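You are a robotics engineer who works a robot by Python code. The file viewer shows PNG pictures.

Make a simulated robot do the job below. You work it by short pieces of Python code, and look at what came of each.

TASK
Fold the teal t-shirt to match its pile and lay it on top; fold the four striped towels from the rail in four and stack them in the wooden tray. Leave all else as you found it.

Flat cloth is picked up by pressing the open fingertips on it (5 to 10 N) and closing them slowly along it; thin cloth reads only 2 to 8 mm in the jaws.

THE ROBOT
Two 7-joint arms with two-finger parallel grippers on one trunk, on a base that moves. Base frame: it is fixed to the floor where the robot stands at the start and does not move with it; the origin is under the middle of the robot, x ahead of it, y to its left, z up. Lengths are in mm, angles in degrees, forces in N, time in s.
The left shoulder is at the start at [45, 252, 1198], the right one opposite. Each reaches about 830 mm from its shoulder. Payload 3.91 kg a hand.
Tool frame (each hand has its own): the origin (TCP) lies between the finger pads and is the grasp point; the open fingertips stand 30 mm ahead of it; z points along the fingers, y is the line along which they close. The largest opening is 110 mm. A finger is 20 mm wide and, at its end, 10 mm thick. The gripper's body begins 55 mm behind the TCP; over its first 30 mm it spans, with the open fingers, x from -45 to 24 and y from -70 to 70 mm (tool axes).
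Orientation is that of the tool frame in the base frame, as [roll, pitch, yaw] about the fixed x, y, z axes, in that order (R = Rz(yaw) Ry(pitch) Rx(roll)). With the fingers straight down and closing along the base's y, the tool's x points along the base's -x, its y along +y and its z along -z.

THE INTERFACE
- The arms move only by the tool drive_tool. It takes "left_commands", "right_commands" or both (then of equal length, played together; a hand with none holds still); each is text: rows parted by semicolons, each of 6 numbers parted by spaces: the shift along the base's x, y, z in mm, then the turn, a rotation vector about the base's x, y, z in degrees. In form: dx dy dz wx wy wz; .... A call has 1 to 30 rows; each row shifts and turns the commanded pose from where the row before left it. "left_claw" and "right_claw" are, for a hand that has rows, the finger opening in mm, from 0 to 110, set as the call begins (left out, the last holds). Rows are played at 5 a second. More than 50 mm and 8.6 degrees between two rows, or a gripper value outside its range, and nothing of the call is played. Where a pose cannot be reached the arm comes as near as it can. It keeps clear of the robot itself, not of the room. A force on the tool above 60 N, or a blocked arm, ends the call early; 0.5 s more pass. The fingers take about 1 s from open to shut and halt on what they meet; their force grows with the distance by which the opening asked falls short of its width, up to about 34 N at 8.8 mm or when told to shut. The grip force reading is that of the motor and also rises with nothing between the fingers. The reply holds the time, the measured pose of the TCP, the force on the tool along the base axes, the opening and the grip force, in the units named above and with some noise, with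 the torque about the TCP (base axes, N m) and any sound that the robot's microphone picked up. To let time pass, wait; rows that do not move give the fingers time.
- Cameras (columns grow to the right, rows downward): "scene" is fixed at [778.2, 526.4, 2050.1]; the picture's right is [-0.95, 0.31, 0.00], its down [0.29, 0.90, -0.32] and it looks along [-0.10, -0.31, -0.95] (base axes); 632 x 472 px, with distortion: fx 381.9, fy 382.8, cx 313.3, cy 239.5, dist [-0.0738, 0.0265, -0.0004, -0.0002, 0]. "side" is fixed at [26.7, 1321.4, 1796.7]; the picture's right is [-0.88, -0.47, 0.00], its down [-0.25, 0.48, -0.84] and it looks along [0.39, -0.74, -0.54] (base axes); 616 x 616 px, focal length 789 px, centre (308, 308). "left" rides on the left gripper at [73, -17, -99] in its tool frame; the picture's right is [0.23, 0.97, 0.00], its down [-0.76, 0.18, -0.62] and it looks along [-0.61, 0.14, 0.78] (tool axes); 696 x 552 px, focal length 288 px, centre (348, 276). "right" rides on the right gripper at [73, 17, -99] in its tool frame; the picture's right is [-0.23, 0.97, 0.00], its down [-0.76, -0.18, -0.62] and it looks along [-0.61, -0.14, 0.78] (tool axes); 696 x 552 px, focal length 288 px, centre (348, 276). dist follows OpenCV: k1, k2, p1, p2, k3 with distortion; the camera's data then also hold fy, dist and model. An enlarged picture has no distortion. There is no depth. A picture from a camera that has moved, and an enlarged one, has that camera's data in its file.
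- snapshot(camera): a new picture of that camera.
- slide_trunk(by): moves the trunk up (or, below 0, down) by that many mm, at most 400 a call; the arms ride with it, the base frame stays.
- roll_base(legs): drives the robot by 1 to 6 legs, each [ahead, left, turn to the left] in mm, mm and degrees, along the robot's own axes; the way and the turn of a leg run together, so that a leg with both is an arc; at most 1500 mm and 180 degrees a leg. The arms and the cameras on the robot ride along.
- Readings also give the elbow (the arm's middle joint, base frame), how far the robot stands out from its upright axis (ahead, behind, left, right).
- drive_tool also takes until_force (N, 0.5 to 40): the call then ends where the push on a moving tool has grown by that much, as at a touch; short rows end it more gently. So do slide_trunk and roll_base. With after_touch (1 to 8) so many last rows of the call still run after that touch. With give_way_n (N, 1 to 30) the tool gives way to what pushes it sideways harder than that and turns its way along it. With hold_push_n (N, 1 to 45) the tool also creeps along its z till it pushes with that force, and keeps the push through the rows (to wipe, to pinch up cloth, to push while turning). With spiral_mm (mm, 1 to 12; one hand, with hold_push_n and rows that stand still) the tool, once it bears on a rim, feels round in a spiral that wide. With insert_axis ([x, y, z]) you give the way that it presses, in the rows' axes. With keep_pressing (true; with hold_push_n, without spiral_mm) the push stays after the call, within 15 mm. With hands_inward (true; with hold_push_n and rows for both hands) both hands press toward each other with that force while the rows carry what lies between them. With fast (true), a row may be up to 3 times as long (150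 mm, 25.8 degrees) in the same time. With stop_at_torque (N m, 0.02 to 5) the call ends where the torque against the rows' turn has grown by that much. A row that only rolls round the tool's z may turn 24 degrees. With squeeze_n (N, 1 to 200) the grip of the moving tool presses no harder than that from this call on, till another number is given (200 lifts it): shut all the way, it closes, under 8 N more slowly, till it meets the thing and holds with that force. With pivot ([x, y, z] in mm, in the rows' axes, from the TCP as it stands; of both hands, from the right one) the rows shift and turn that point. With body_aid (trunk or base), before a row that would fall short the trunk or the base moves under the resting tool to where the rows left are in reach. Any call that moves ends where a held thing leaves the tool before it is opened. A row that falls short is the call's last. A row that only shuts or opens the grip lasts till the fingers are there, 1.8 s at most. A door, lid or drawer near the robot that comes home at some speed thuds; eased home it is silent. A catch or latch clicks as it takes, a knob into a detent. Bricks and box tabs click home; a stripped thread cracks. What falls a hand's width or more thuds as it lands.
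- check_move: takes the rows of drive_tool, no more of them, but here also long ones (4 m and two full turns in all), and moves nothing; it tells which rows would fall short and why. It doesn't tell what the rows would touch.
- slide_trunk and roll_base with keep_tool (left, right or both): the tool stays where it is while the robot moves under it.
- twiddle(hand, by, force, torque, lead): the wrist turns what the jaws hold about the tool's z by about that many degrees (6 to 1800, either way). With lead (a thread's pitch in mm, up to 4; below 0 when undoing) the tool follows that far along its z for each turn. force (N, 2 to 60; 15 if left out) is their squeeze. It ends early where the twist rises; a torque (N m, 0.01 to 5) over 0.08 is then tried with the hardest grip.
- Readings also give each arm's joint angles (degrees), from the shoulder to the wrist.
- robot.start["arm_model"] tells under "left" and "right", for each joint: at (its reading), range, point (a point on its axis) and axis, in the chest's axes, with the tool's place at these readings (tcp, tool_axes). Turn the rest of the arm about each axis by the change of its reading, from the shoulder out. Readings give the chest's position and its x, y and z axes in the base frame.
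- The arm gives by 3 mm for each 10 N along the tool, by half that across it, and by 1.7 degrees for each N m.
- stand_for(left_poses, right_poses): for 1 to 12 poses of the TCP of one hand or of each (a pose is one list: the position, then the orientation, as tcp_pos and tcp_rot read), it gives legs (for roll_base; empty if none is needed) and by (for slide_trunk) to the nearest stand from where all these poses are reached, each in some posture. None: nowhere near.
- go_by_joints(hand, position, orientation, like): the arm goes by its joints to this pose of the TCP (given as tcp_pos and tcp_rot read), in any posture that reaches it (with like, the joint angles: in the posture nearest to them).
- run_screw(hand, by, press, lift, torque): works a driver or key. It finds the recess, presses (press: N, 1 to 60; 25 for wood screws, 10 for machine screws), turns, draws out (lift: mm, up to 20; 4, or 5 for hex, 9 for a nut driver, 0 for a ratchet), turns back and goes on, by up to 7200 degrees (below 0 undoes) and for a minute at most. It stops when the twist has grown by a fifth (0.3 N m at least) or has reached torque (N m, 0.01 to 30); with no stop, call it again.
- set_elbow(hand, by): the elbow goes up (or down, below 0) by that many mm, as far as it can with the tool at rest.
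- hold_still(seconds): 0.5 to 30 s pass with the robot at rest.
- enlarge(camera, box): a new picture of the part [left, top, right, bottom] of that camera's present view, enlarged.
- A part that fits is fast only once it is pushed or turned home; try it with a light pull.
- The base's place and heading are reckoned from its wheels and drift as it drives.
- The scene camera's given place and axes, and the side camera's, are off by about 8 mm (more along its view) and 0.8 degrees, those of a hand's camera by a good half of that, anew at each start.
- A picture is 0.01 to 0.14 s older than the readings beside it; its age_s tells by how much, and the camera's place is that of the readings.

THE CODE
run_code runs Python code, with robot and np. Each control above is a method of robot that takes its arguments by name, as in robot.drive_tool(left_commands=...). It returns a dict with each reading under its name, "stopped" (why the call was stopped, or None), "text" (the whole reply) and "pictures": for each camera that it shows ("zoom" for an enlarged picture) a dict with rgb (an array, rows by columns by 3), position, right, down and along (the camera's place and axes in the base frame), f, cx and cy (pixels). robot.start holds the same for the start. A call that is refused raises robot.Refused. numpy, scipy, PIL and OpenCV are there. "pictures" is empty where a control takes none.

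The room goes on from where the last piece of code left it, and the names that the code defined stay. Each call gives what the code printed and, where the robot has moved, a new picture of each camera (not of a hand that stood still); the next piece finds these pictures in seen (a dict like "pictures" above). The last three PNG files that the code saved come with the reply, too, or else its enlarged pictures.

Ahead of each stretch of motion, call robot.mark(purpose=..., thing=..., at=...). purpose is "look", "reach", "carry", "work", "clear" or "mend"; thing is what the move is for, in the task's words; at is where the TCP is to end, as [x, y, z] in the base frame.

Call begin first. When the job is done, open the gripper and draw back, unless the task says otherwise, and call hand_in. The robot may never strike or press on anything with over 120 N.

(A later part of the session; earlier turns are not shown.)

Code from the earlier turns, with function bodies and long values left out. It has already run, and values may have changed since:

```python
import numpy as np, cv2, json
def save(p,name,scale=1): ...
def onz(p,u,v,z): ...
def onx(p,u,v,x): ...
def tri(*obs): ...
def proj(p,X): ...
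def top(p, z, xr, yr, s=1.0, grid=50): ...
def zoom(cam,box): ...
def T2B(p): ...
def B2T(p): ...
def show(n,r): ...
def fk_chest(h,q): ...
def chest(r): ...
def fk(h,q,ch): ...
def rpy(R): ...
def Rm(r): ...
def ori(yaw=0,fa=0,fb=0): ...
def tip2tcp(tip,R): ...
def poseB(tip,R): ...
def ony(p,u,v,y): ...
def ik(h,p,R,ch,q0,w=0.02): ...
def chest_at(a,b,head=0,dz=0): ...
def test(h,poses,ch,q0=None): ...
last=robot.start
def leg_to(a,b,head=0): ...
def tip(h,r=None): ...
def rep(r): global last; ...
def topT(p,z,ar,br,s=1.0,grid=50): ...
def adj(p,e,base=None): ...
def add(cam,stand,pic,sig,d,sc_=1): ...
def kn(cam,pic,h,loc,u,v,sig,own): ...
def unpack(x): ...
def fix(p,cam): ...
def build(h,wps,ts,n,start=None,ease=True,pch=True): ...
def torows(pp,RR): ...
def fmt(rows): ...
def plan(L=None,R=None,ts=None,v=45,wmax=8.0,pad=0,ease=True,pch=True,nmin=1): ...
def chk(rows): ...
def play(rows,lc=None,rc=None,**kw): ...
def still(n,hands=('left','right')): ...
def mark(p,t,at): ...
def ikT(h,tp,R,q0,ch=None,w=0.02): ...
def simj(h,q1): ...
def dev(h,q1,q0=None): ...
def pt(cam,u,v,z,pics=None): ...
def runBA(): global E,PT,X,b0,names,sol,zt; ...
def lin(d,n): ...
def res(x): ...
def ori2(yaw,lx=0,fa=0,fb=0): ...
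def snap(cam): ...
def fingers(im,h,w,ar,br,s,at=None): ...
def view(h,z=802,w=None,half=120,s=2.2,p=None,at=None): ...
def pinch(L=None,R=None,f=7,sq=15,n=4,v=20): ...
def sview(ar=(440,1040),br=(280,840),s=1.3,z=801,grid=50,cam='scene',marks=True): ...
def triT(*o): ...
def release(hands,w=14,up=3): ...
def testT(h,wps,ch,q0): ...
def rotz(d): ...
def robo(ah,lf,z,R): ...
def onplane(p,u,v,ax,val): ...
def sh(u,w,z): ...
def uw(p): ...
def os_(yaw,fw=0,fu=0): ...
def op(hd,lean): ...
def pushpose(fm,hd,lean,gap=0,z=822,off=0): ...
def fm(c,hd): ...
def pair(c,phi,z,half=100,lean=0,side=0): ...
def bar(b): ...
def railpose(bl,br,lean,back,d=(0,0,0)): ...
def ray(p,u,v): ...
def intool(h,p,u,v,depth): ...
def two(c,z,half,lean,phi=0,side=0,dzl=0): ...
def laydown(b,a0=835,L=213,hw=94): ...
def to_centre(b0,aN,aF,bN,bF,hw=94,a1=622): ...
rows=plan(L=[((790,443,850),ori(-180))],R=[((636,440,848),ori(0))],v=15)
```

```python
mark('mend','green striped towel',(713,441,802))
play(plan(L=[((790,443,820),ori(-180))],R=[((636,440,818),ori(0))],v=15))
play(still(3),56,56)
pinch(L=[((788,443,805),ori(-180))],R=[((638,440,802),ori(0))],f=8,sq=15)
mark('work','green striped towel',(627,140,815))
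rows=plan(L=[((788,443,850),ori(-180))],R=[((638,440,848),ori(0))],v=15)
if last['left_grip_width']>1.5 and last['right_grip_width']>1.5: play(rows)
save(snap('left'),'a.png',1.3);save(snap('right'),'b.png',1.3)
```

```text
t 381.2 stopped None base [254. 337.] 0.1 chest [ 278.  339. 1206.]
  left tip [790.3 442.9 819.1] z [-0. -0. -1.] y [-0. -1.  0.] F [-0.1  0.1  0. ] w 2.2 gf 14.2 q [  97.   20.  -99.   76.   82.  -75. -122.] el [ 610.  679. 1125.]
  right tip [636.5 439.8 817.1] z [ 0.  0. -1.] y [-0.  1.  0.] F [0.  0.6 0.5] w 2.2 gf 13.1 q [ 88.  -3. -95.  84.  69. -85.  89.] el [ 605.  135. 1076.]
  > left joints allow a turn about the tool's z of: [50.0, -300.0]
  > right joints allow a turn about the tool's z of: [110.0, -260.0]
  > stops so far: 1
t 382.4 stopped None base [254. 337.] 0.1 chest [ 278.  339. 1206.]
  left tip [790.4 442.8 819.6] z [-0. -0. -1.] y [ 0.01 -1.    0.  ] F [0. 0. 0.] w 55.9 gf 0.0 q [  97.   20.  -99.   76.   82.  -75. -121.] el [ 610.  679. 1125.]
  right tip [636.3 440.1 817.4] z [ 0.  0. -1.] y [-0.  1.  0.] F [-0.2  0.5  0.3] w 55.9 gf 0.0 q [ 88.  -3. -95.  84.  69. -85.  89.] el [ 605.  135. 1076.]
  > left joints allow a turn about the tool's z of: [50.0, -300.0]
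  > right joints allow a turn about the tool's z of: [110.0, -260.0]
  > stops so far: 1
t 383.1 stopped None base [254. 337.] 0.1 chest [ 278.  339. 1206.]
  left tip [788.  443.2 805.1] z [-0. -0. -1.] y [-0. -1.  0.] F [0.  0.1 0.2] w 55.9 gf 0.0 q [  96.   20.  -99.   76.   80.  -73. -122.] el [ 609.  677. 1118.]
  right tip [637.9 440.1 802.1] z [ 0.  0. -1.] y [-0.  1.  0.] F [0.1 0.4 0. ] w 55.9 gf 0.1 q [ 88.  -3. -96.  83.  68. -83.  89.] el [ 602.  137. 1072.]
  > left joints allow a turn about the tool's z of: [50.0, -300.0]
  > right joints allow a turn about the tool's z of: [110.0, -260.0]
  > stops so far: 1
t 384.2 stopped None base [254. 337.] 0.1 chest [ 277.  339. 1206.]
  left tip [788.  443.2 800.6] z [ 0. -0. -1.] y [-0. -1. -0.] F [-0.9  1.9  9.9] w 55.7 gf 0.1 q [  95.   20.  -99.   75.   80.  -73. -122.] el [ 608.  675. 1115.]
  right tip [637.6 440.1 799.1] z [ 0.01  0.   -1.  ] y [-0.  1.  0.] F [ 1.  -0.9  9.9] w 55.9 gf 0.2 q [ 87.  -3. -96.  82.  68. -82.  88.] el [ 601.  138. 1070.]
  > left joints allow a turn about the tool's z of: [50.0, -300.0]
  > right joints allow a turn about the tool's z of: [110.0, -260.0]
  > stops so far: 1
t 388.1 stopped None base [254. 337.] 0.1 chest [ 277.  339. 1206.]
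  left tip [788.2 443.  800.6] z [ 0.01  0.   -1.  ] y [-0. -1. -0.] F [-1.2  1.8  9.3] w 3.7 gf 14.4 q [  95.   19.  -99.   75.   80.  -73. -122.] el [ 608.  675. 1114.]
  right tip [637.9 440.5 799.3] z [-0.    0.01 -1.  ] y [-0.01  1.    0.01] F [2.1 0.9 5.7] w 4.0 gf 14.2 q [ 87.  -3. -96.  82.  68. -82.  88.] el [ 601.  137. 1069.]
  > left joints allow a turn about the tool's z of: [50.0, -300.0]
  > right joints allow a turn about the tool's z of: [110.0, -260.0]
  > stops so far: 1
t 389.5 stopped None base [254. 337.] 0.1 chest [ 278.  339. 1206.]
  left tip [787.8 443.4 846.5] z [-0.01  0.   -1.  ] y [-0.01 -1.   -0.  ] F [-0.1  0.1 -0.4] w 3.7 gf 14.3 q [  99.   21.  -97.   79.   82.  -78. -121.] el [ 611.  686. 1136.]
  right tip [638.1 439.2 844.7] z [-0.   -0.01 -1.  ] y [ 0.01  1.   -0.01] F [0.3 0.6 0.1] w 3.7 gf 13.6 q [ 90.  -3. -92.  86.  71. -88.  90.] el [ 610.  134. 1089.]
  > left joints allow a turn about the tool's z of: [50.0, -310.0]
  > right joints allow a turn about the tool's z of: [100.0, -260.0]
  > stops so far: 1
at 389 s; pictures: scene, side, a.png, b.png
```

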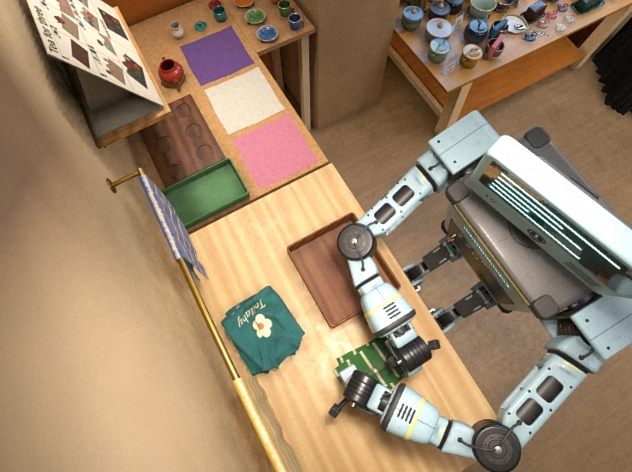

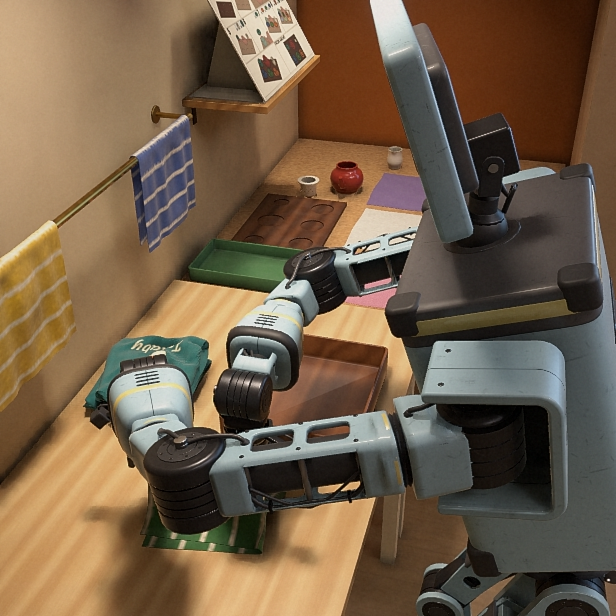

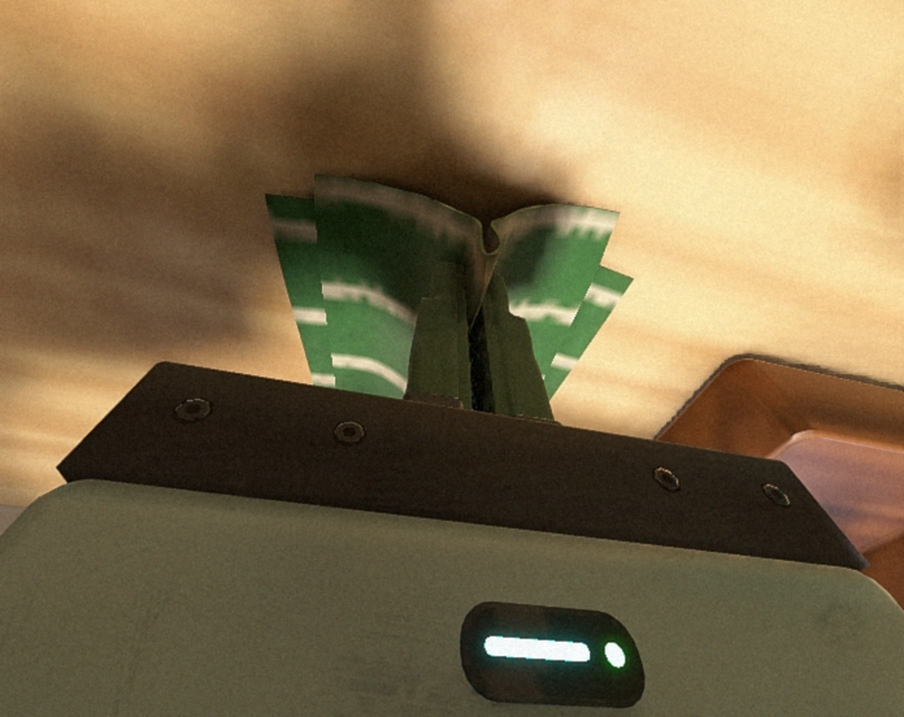

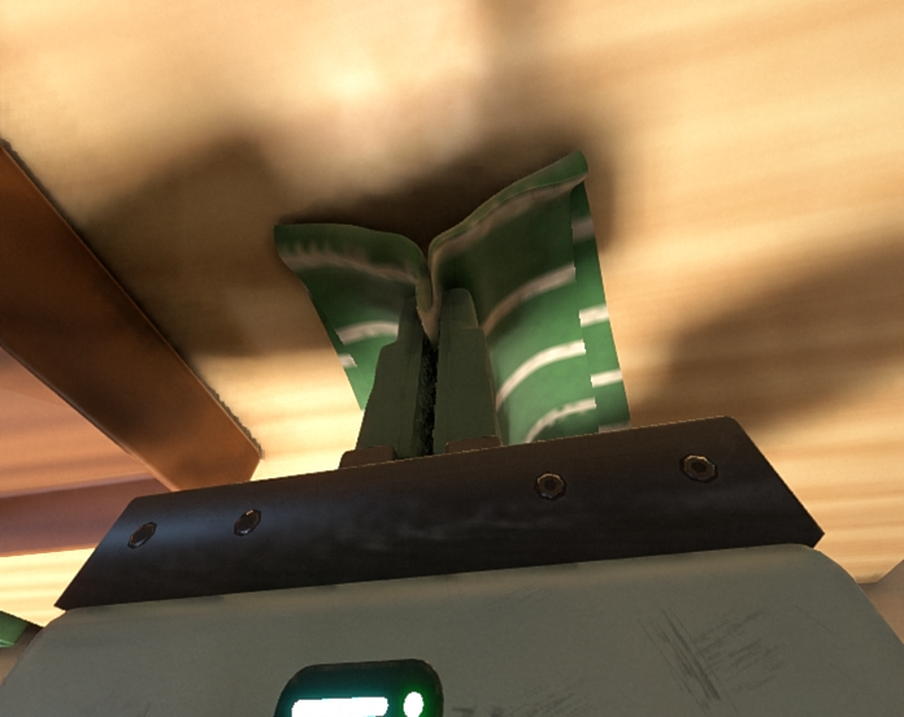

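```python
def lift_turn(c0,hw,z=990,bend=290):
    w=[two((c0[0],c0[1]),915,hw,0,-90),two((c0[0]-20,c0[1]-30),z-15,hw,0,-72),two((640,(c0[1]+bend)/2-20),z,hw,0,-35),two((590,bend),z,hw,0,0)]
    return plan(L=[x[0] for x in w],R=[x[1] for x in w],v=40)
mark('carry','green striped towel',(648,123,822))
rows=lift_turn((713,441),75)
if chk(rows):
    play(rows)
    rep(robot.roll_base(legs=[leg_to(240,170,0)]))
    save(snap('left'),'a.png',1.3);save(snap('right'),'b.png',1.3)
    save(sview((440,840),(-60,340),2.4,z=859),'c.png')
```

```text
14 rows: every row is in reach
t 392.7 stopped None base [254. 337.] 0.1 chest [ 278.  339. 1207.]
  left tip [589.3 365.3 989.5] z [-0. -0. -1.] y [ 1. -0. -0.] F [-0.4  0.1 -0.5] w 3.7 gf 14.8 q [112.  19. -90. 120.  92. -89.  11.] el [ 620.  673. 1213.]
  right tip [589.4 215.7 990. ] z [-0.  0. -1.] y [-1. -0.  0.] F [ 0.2  0.6 -0.4] w 3.7 gf 13.4 q [101.  37. -79. 131.  89. -98.   3.] el [ 579.  -90. 1165.]
  > left joints allow a turn about the tool's z of: [180.0, -160.0]
  > right joints allow a turn about the tool's z of: [170.0, -170.0]
  > stops so far: 1
t 395.2 stopped None base [237. 171.] -0.1 chest [ 264.  168. 1206.]
  left tip [575.5 192.7 989.1] z [ 0.  0. -1.] y [1. 0. 0.] F [ 0.2 -0.1  0. ] w 3.7 gf 14.8 q [112.  19. -91. 120.  92. -89.  12.] el [ 607.  499. 1213.]
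  right tip [574.6  42.6 989.7] z [-0.  0. -1.] y [-1.    0.01  0.  ] F [-0.1  0.5  0.2] w 3.7 gf 13.9 q [101.  37. -79. 131.  89. -98.   4.] el [ 562. -262. 1165.]
  > stops so far: 1
at 396 s; pictures: scene, right, left, side, a.png, b.png, c.png
```

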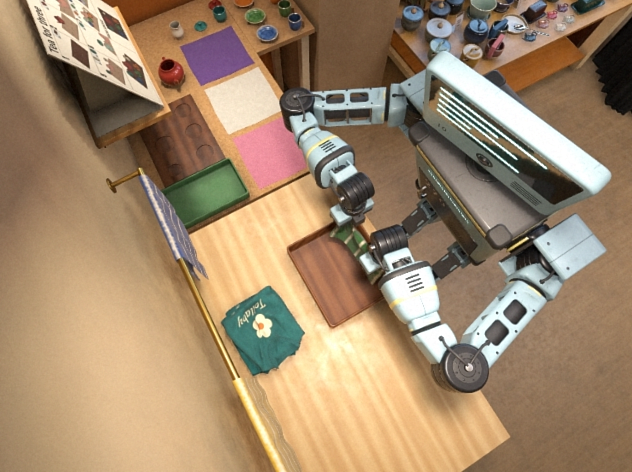

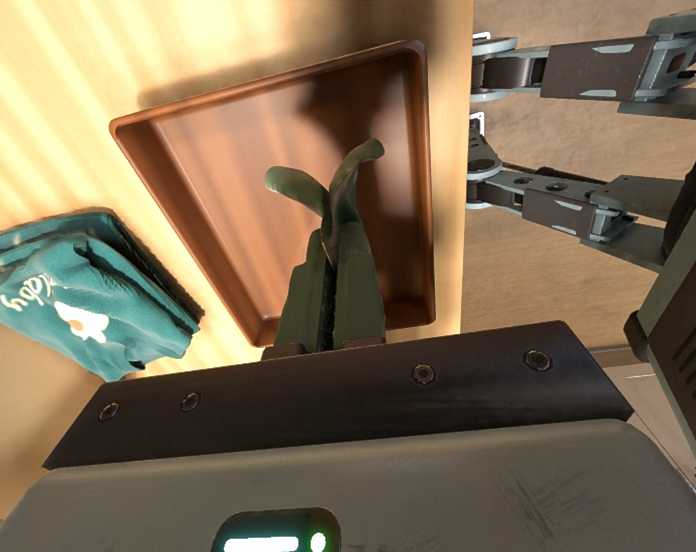

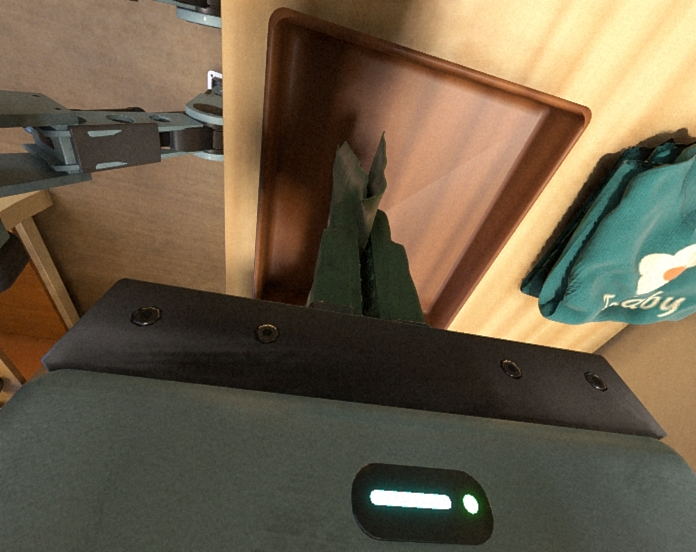

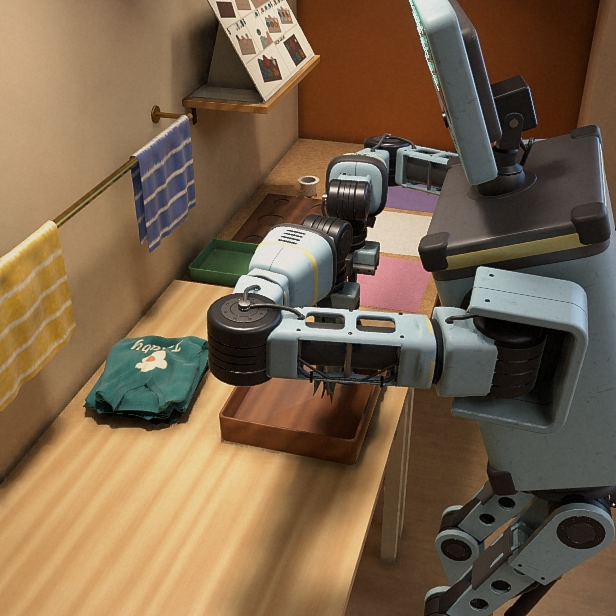

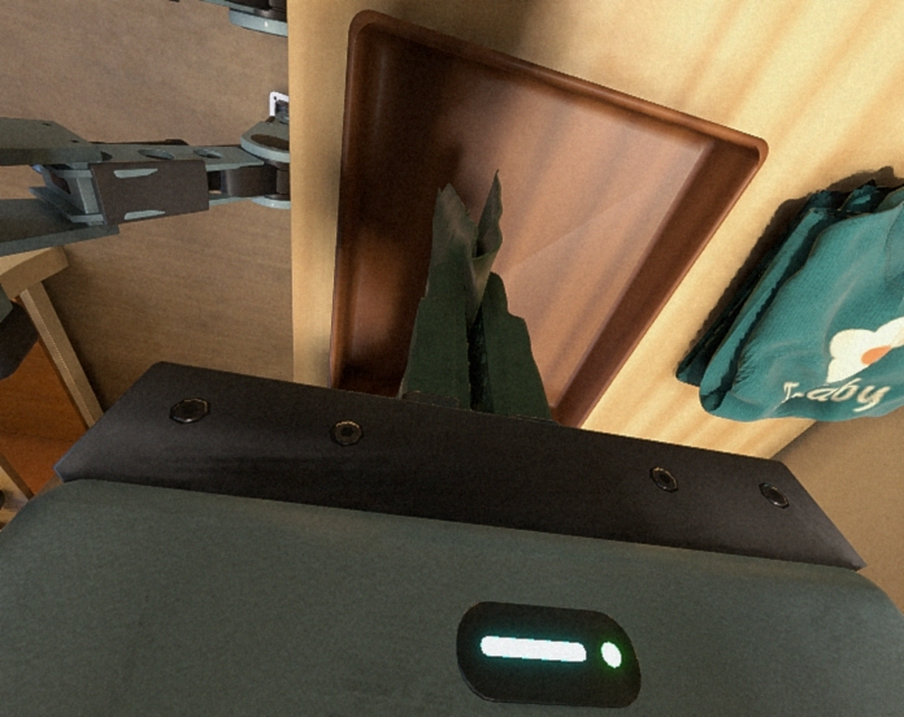

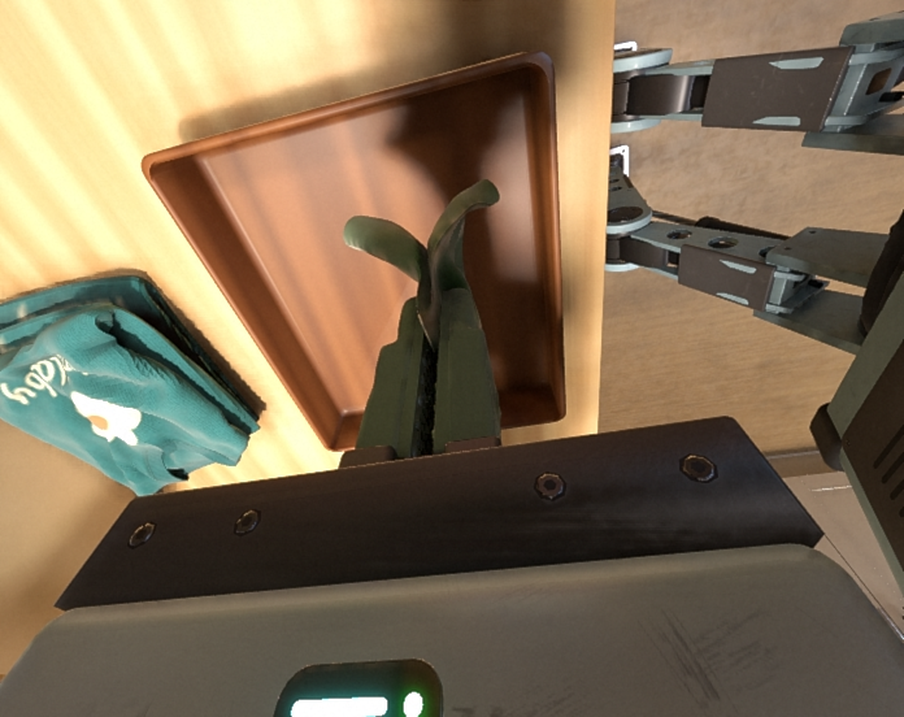

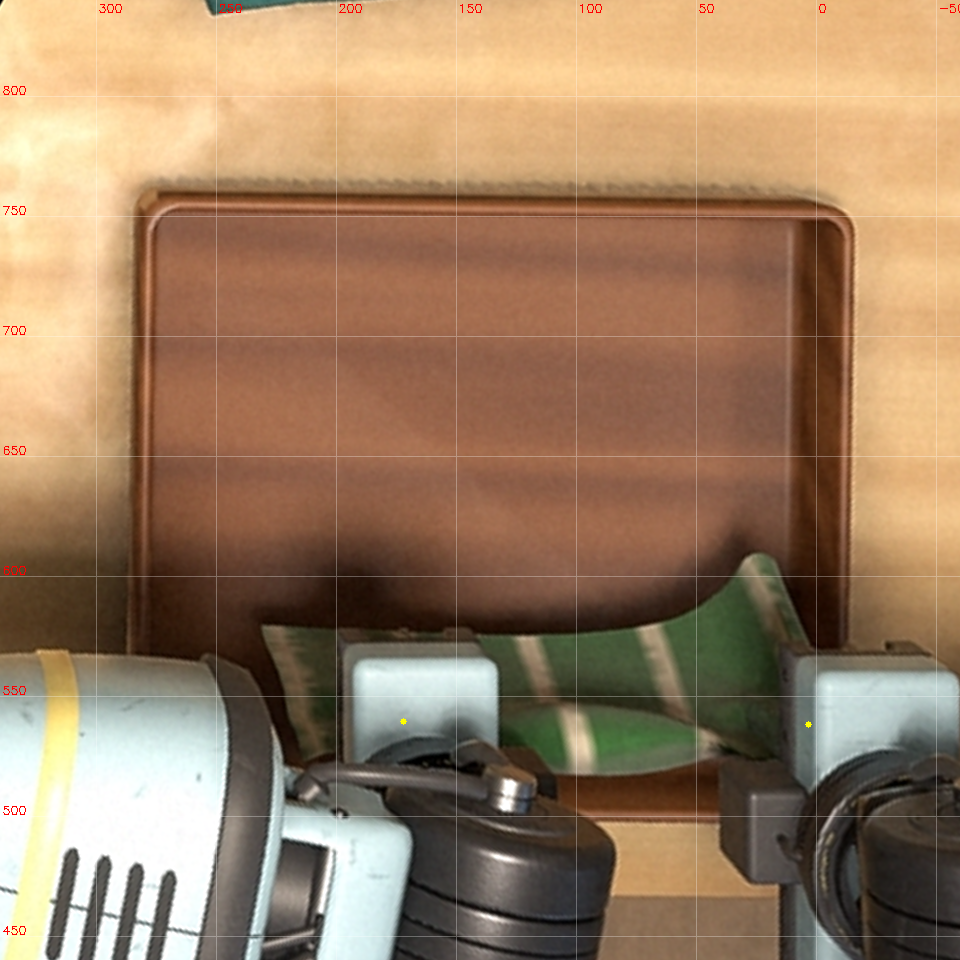

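```python
for h in ['left','right']:
    print(h, tip(h)[0])
```

```text
left [575.46616032 192.66907989 989.10022846]
right [574.64270096  42.64173694 989.70036554]
at 396 s; pictures: none, as the robot has not moved
```

```python
S={c:robot.snapshot(camera=c)['pictures'][c] for c in ('scene','side')}
save(sview((440,860),(-60,360),s=2,z=810),'a.png')
pl=snap('left');pr=snap('right')
save(np.hstack([pl['rgb'],pr['rgb']]),'b.png')
save(np.hstack([cv2.resize(S['scene']['rgb'],(825,616)),S['side']['rgb']]),'c.png')
```

```text
at 396 s; pictures: a.png, b.png, c.png
```

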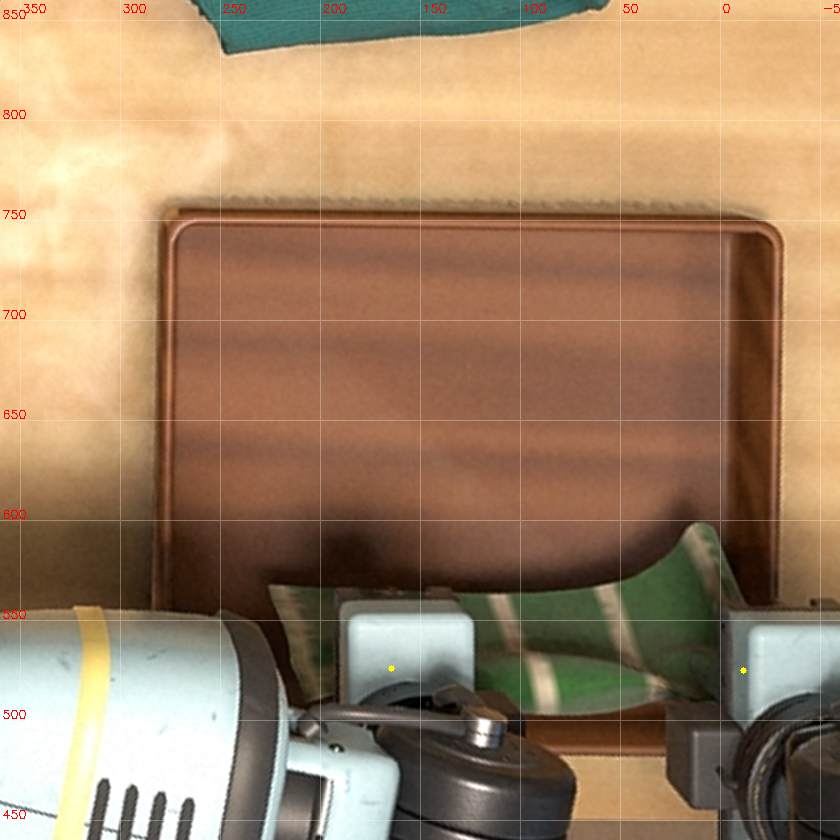

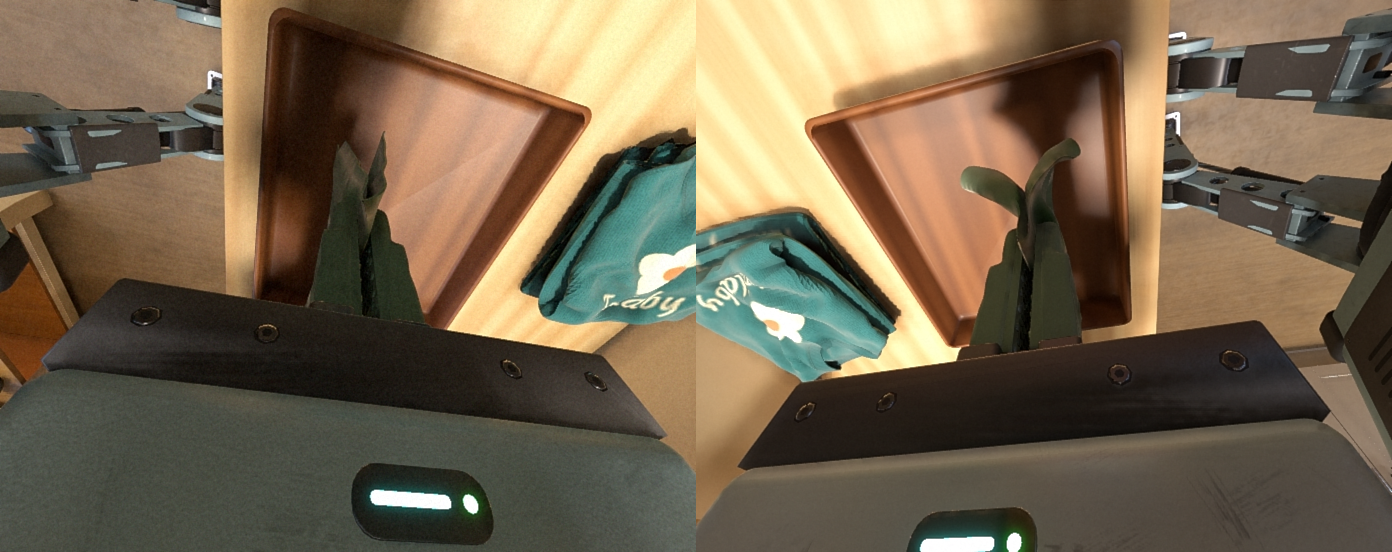

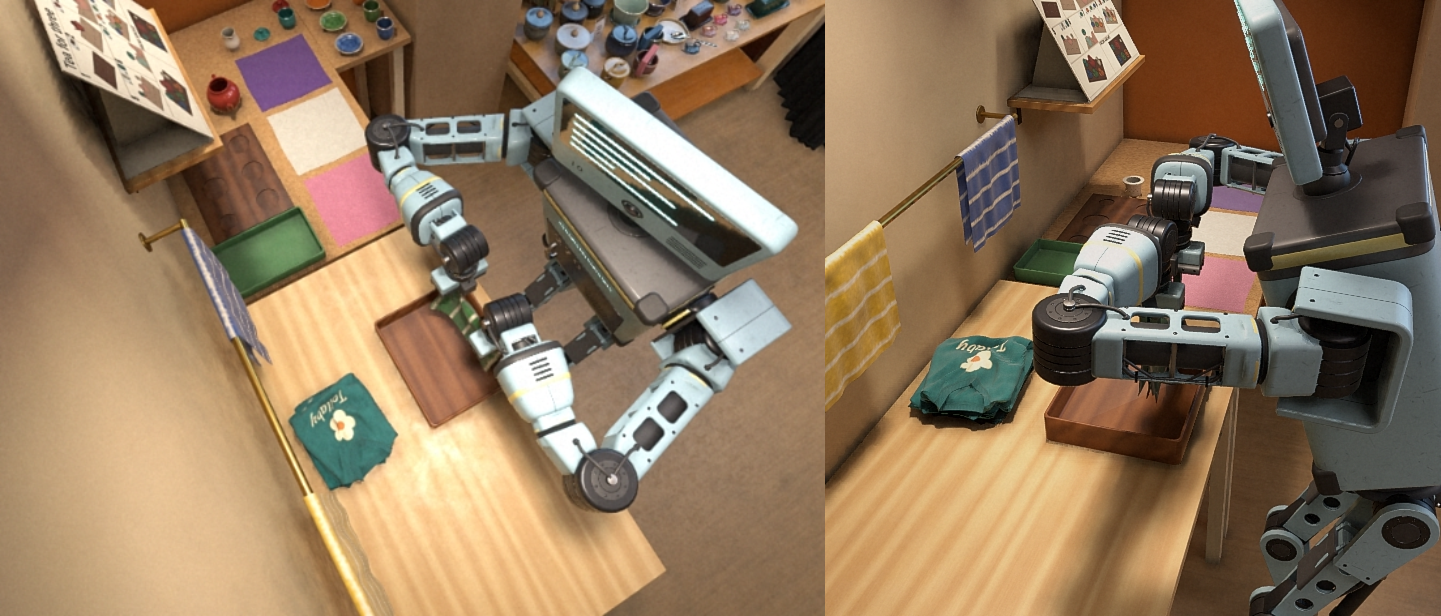

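```python
mark('carry','striped towel',(672,123,824))
bm=122
w=[two((556,bm),935,75,-4),two((572,bm),897,75,-10),two((628,bm),874,75,-19)]
rows=plan(L=[x[0] for x in w],R=[x[1] for x in w],v=22)
if chk(rows): play(rows)
pl=snap('left');pr=snap('right')
save(np.hstack([zoom('left',(200,60,520,340))['rgb'],zoom('right',(170,60,490,340))['rgb']]),'b.png')
save(sview((440,860),(-60,360),s=2,z=810),'a.png')
```

```text
9 rows: every row is in reach
t 398.2 stopped None base [237. 171.] -0.1 chest [ 263.  169. 1207.]
  left tip [628.1 197.  874.3] z [-0.32 -0.   -0.95] y [ 0.95 -0.   -0.32] F [ 0.4  0.5 -0.4] w 3.7 gf 14.2 q [ 98.  17. -96.  93.  97. -86. -15.] el [ 604.  487. 1133.]
  right tip [627.8  47.3 874.4] z [-0.33  0.   -0.95] y [-0.95  0.    0.33] F [0.1 0.4 0. ] w 3.7 gf 13.2 q [ 90.  31. -85. 101.  90. -95. -20.] el [ 566. -230. 1101.]
  > left joints allow a turn about the tool's z of: [150.0, -190.0]
  > right joints allow a turn about the tool's z of: [190.0, -150.0]
  > stops so far: 1
at 398 s; pictures: scene, right, left, side, b.png, a.png
```

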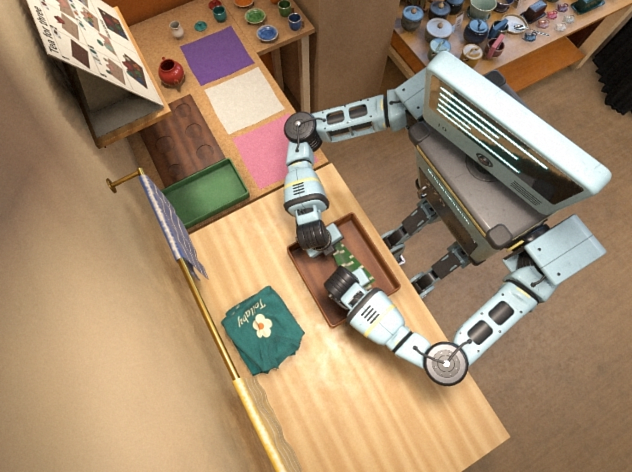

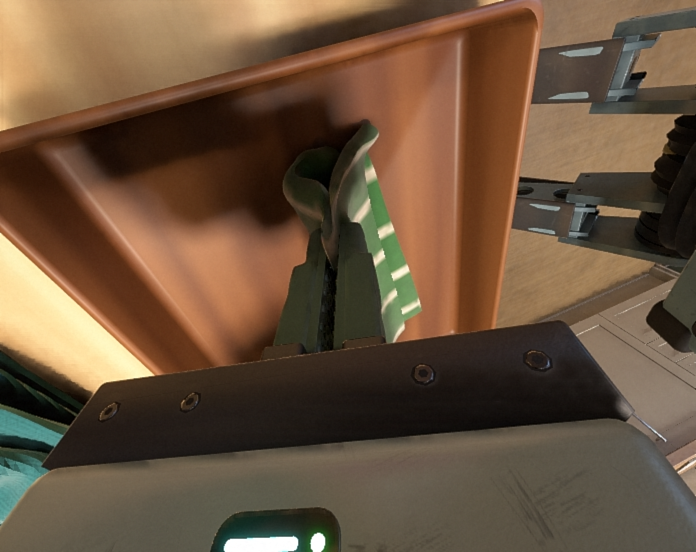

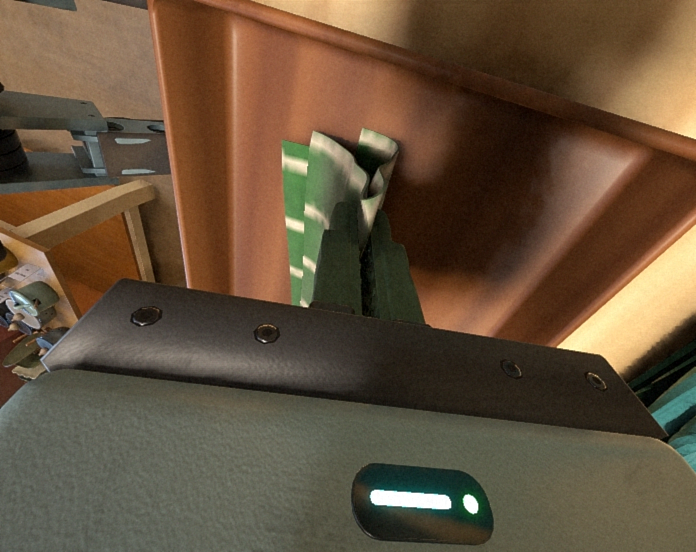

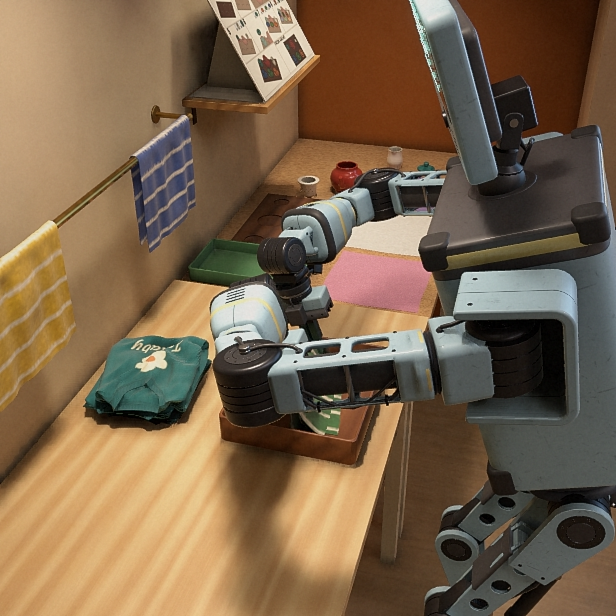

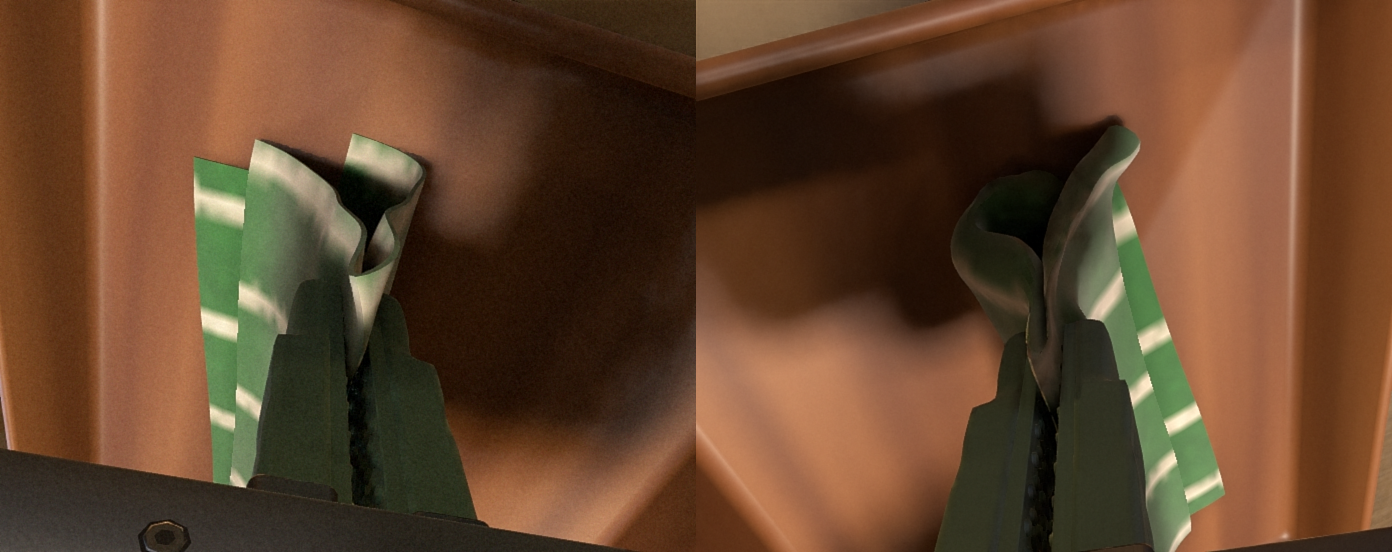

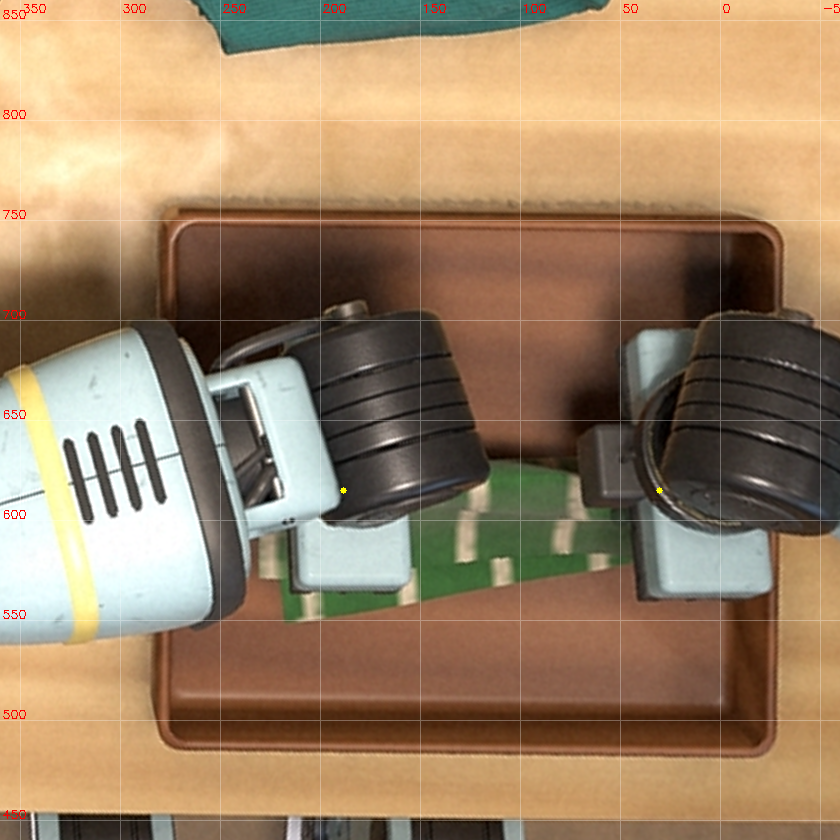

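```python
w=[two((660,bm),852,75,-21),two((680,bm),826,75,-22)]
rows=plan(L=[x[0] for x in w],R=[x[1] for x in w],v=18)
if chk(rows): play(rows)
save(np.hstack([zoom('left',(200,60,520,340))['rgb'],zoom('right',(170,60,490,340))['rgb']]),'b.png')
save(sview((440,860),(-60,360),s=2,z=810),'a.png')
```

```text
6 rows: every row is in reach
t 399.8 stopped None base [237. 171.] -0.1 chest [ 264.  169. 1207.]
  left tip [680.  197.6 825.4] z [-0.38  0.   -0.93] y [ 0.93  0.   -0.38] F [ 0.6  0.7 -0.2] w 3.7 gf 14.8 q [ 94.  10. -96.  71.  98. -88. -30.] el [ 603.  449. 1106.]
  right tip [680.5  47.1 825.2] z [-0.37 -0.   -0.93] y [-0.93 -0.    0.37] F [0.2 0.2 0. ] w 3.7 gf 13.5 q [ 88.  24. -87.  81.  90. -93. -34.] el [ 576. -192. 1086.]
  > left joints allow a turn about the tool's z of: [140.0, -200.0]
  > right joints allow a turn about the tool's z of: [200.0, -130.0]
  > stops so far: 1
at 400 s; pictures: scene, right, left, side, b.png, a.png
```

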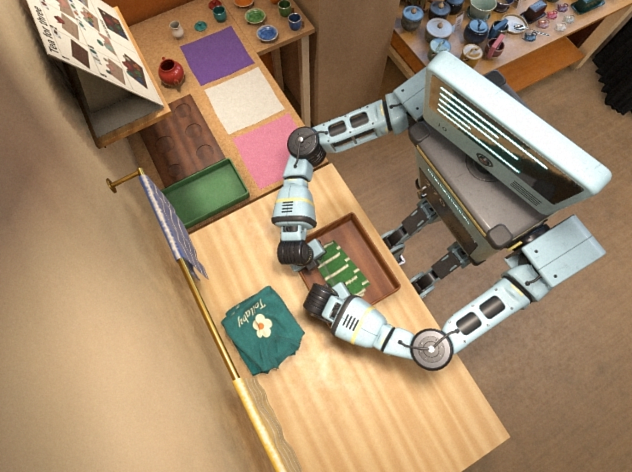

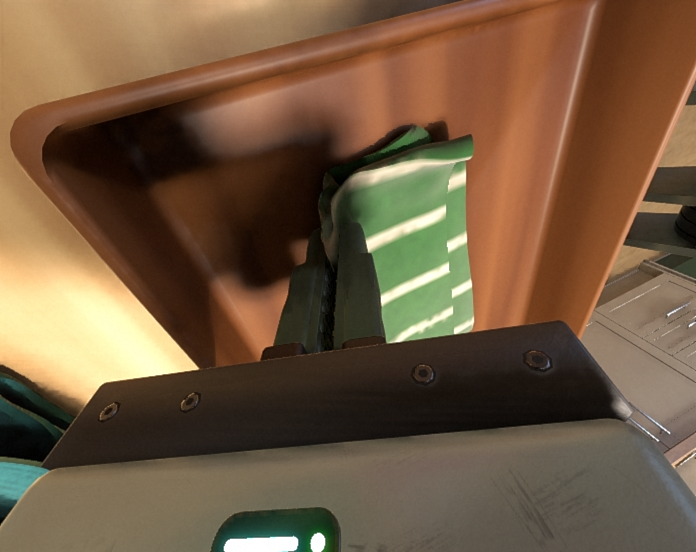

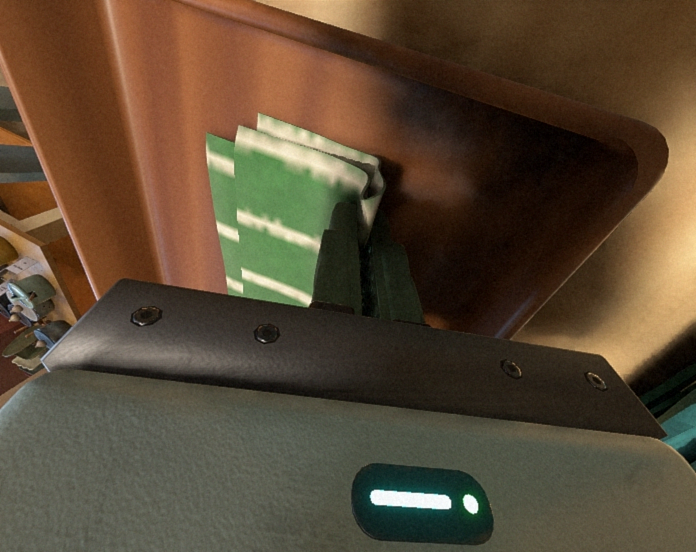

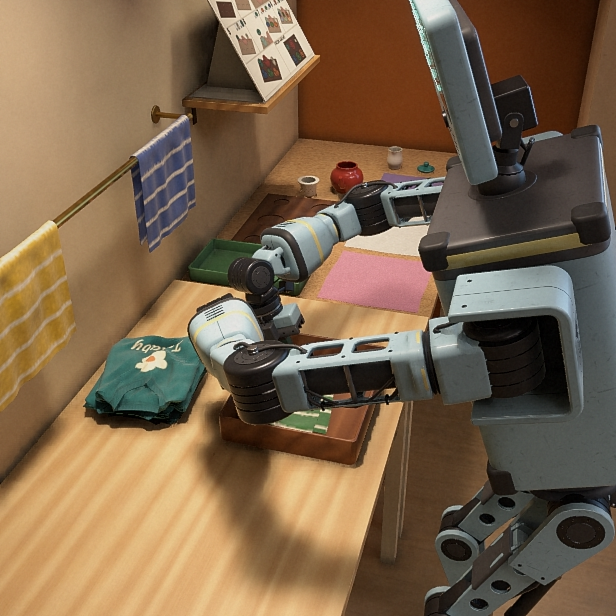

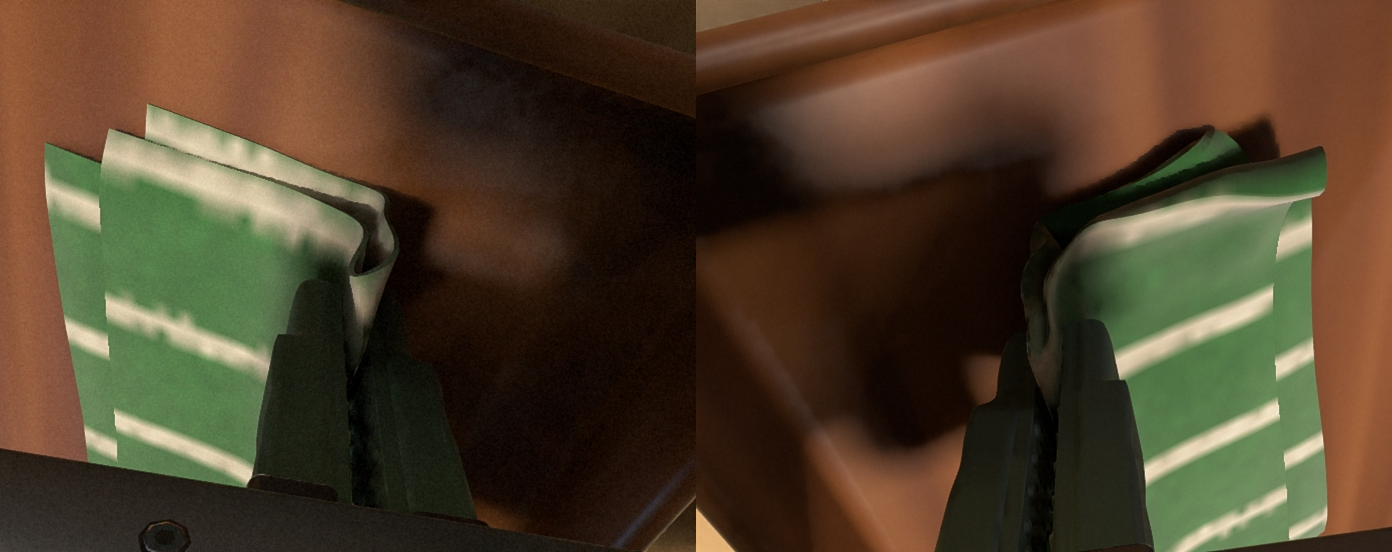

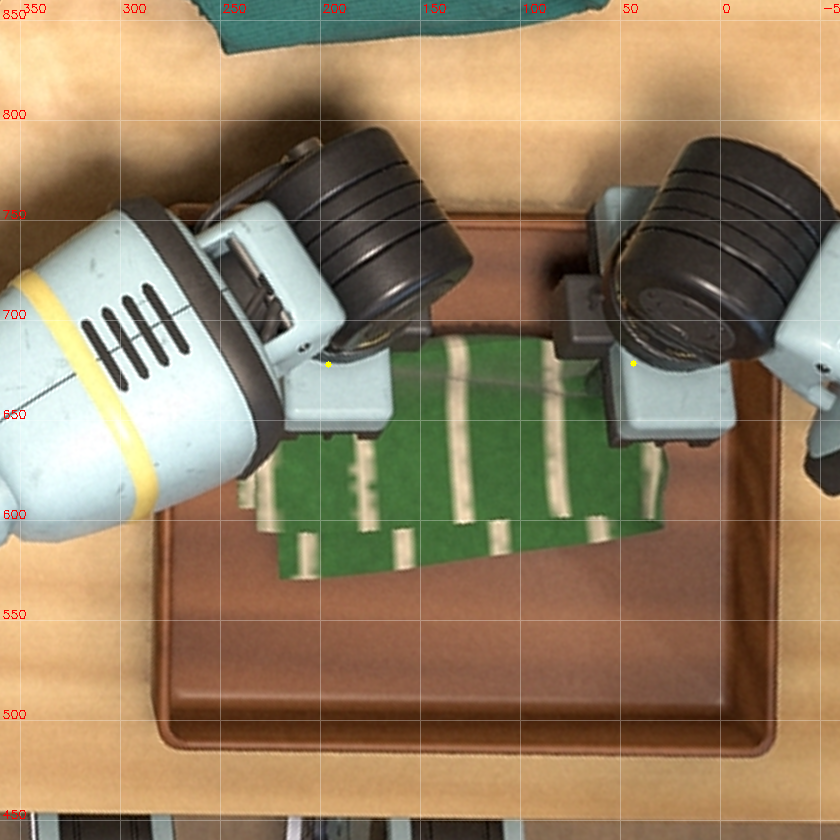

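```python
mark('clear','striped towel',(700,122,950))
play({h:np.vstack([lin([0,0,2],1),np.zeros((1,6))]) for h in('left','right')},30,30)
w=[two((697,bm),850,75,-20),two((706,bm),890,78,-12),two((715,bm-10),990,86,8)]
rows=plan(L=[x[0] for x in w],R=[x[1] for x in w],v=32)
if chk(rows): play(rows)
save(np.hstack([snap('left')['rgb'],snap('right')['rgb']]),'b.png')
save(sview((440,860),(-60,360),s=2,z=810),'a.png')
print([l for l in last['text'].split('\n') if l.startswith('stands')])
z=zoom('side',(330,380,480,600));save(z,'c.png')
```

```text
t 400.3 stopped None base [237. 171.] -0.1 chest [ 263.  168. 1207.]
  left tip [679.9 197.4 827.7] z [-0.38  0.   -0.93] y [ 0.93  0.   -0.38] F [ 0.2  0.7 -0.1] w 29.7 gf 0.1 q [ 94.  10. -96.  71.  98. -88. -29.] el [ 602.  449. 1107.]
  right tip [680.3  46.9 827.4] z [-0.37 -0.   -0.93] y [-0.93 -0.    0.37] F [ 0.1 -0.1 -0.2] w 29.7 gf 0.1 q [ 88.  24. -87.  81.  90. -93. -33.] el [ 576. -193. 1087.]
  > left joints allow a turn about the tool's z of: [140.0, -200.0]
  > right joints allow a turn about the tool's z of: [200.0, -130.0]
  > stops so far: 1
7 rows: every row is in reach
t 402.3 stopped None base [237. 171.] -0.1 chest [ 263.  168. 1207.]
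  left tip [715.1 197.7 990.3] z [ 0.13 -0.   -0.99] y [ 0.99 -0.    0.13] F [-0.2 -0.4  0. ] w 29.7 gf 0.1 q [113.  18. -93.  99.  86. -86.  -9.] el [ 607.  497. 1220.]
  right tip [715.3  26.5 989.7] z [ 0.13  0.   -0.99] y [-0.99 -0.   -0.13] F [0.3 0.3 0.1] w 29.7 gf 0.1 q [103.  36. -81. 110.  80. -94. -18.] el [ 567. -256. 1174.]
  > left joints allow a turn about the tool's z of: [160.0, -180.0]
  > right joints allow a turn about the tool's z of: [190.0, -150.0]
  > stops so far: 1
['stands out: [520.0, 280.0, 390.0, 490.0]']
at 402 s; pictures: scene, right, left, side, b.png, a.png, c.png
```

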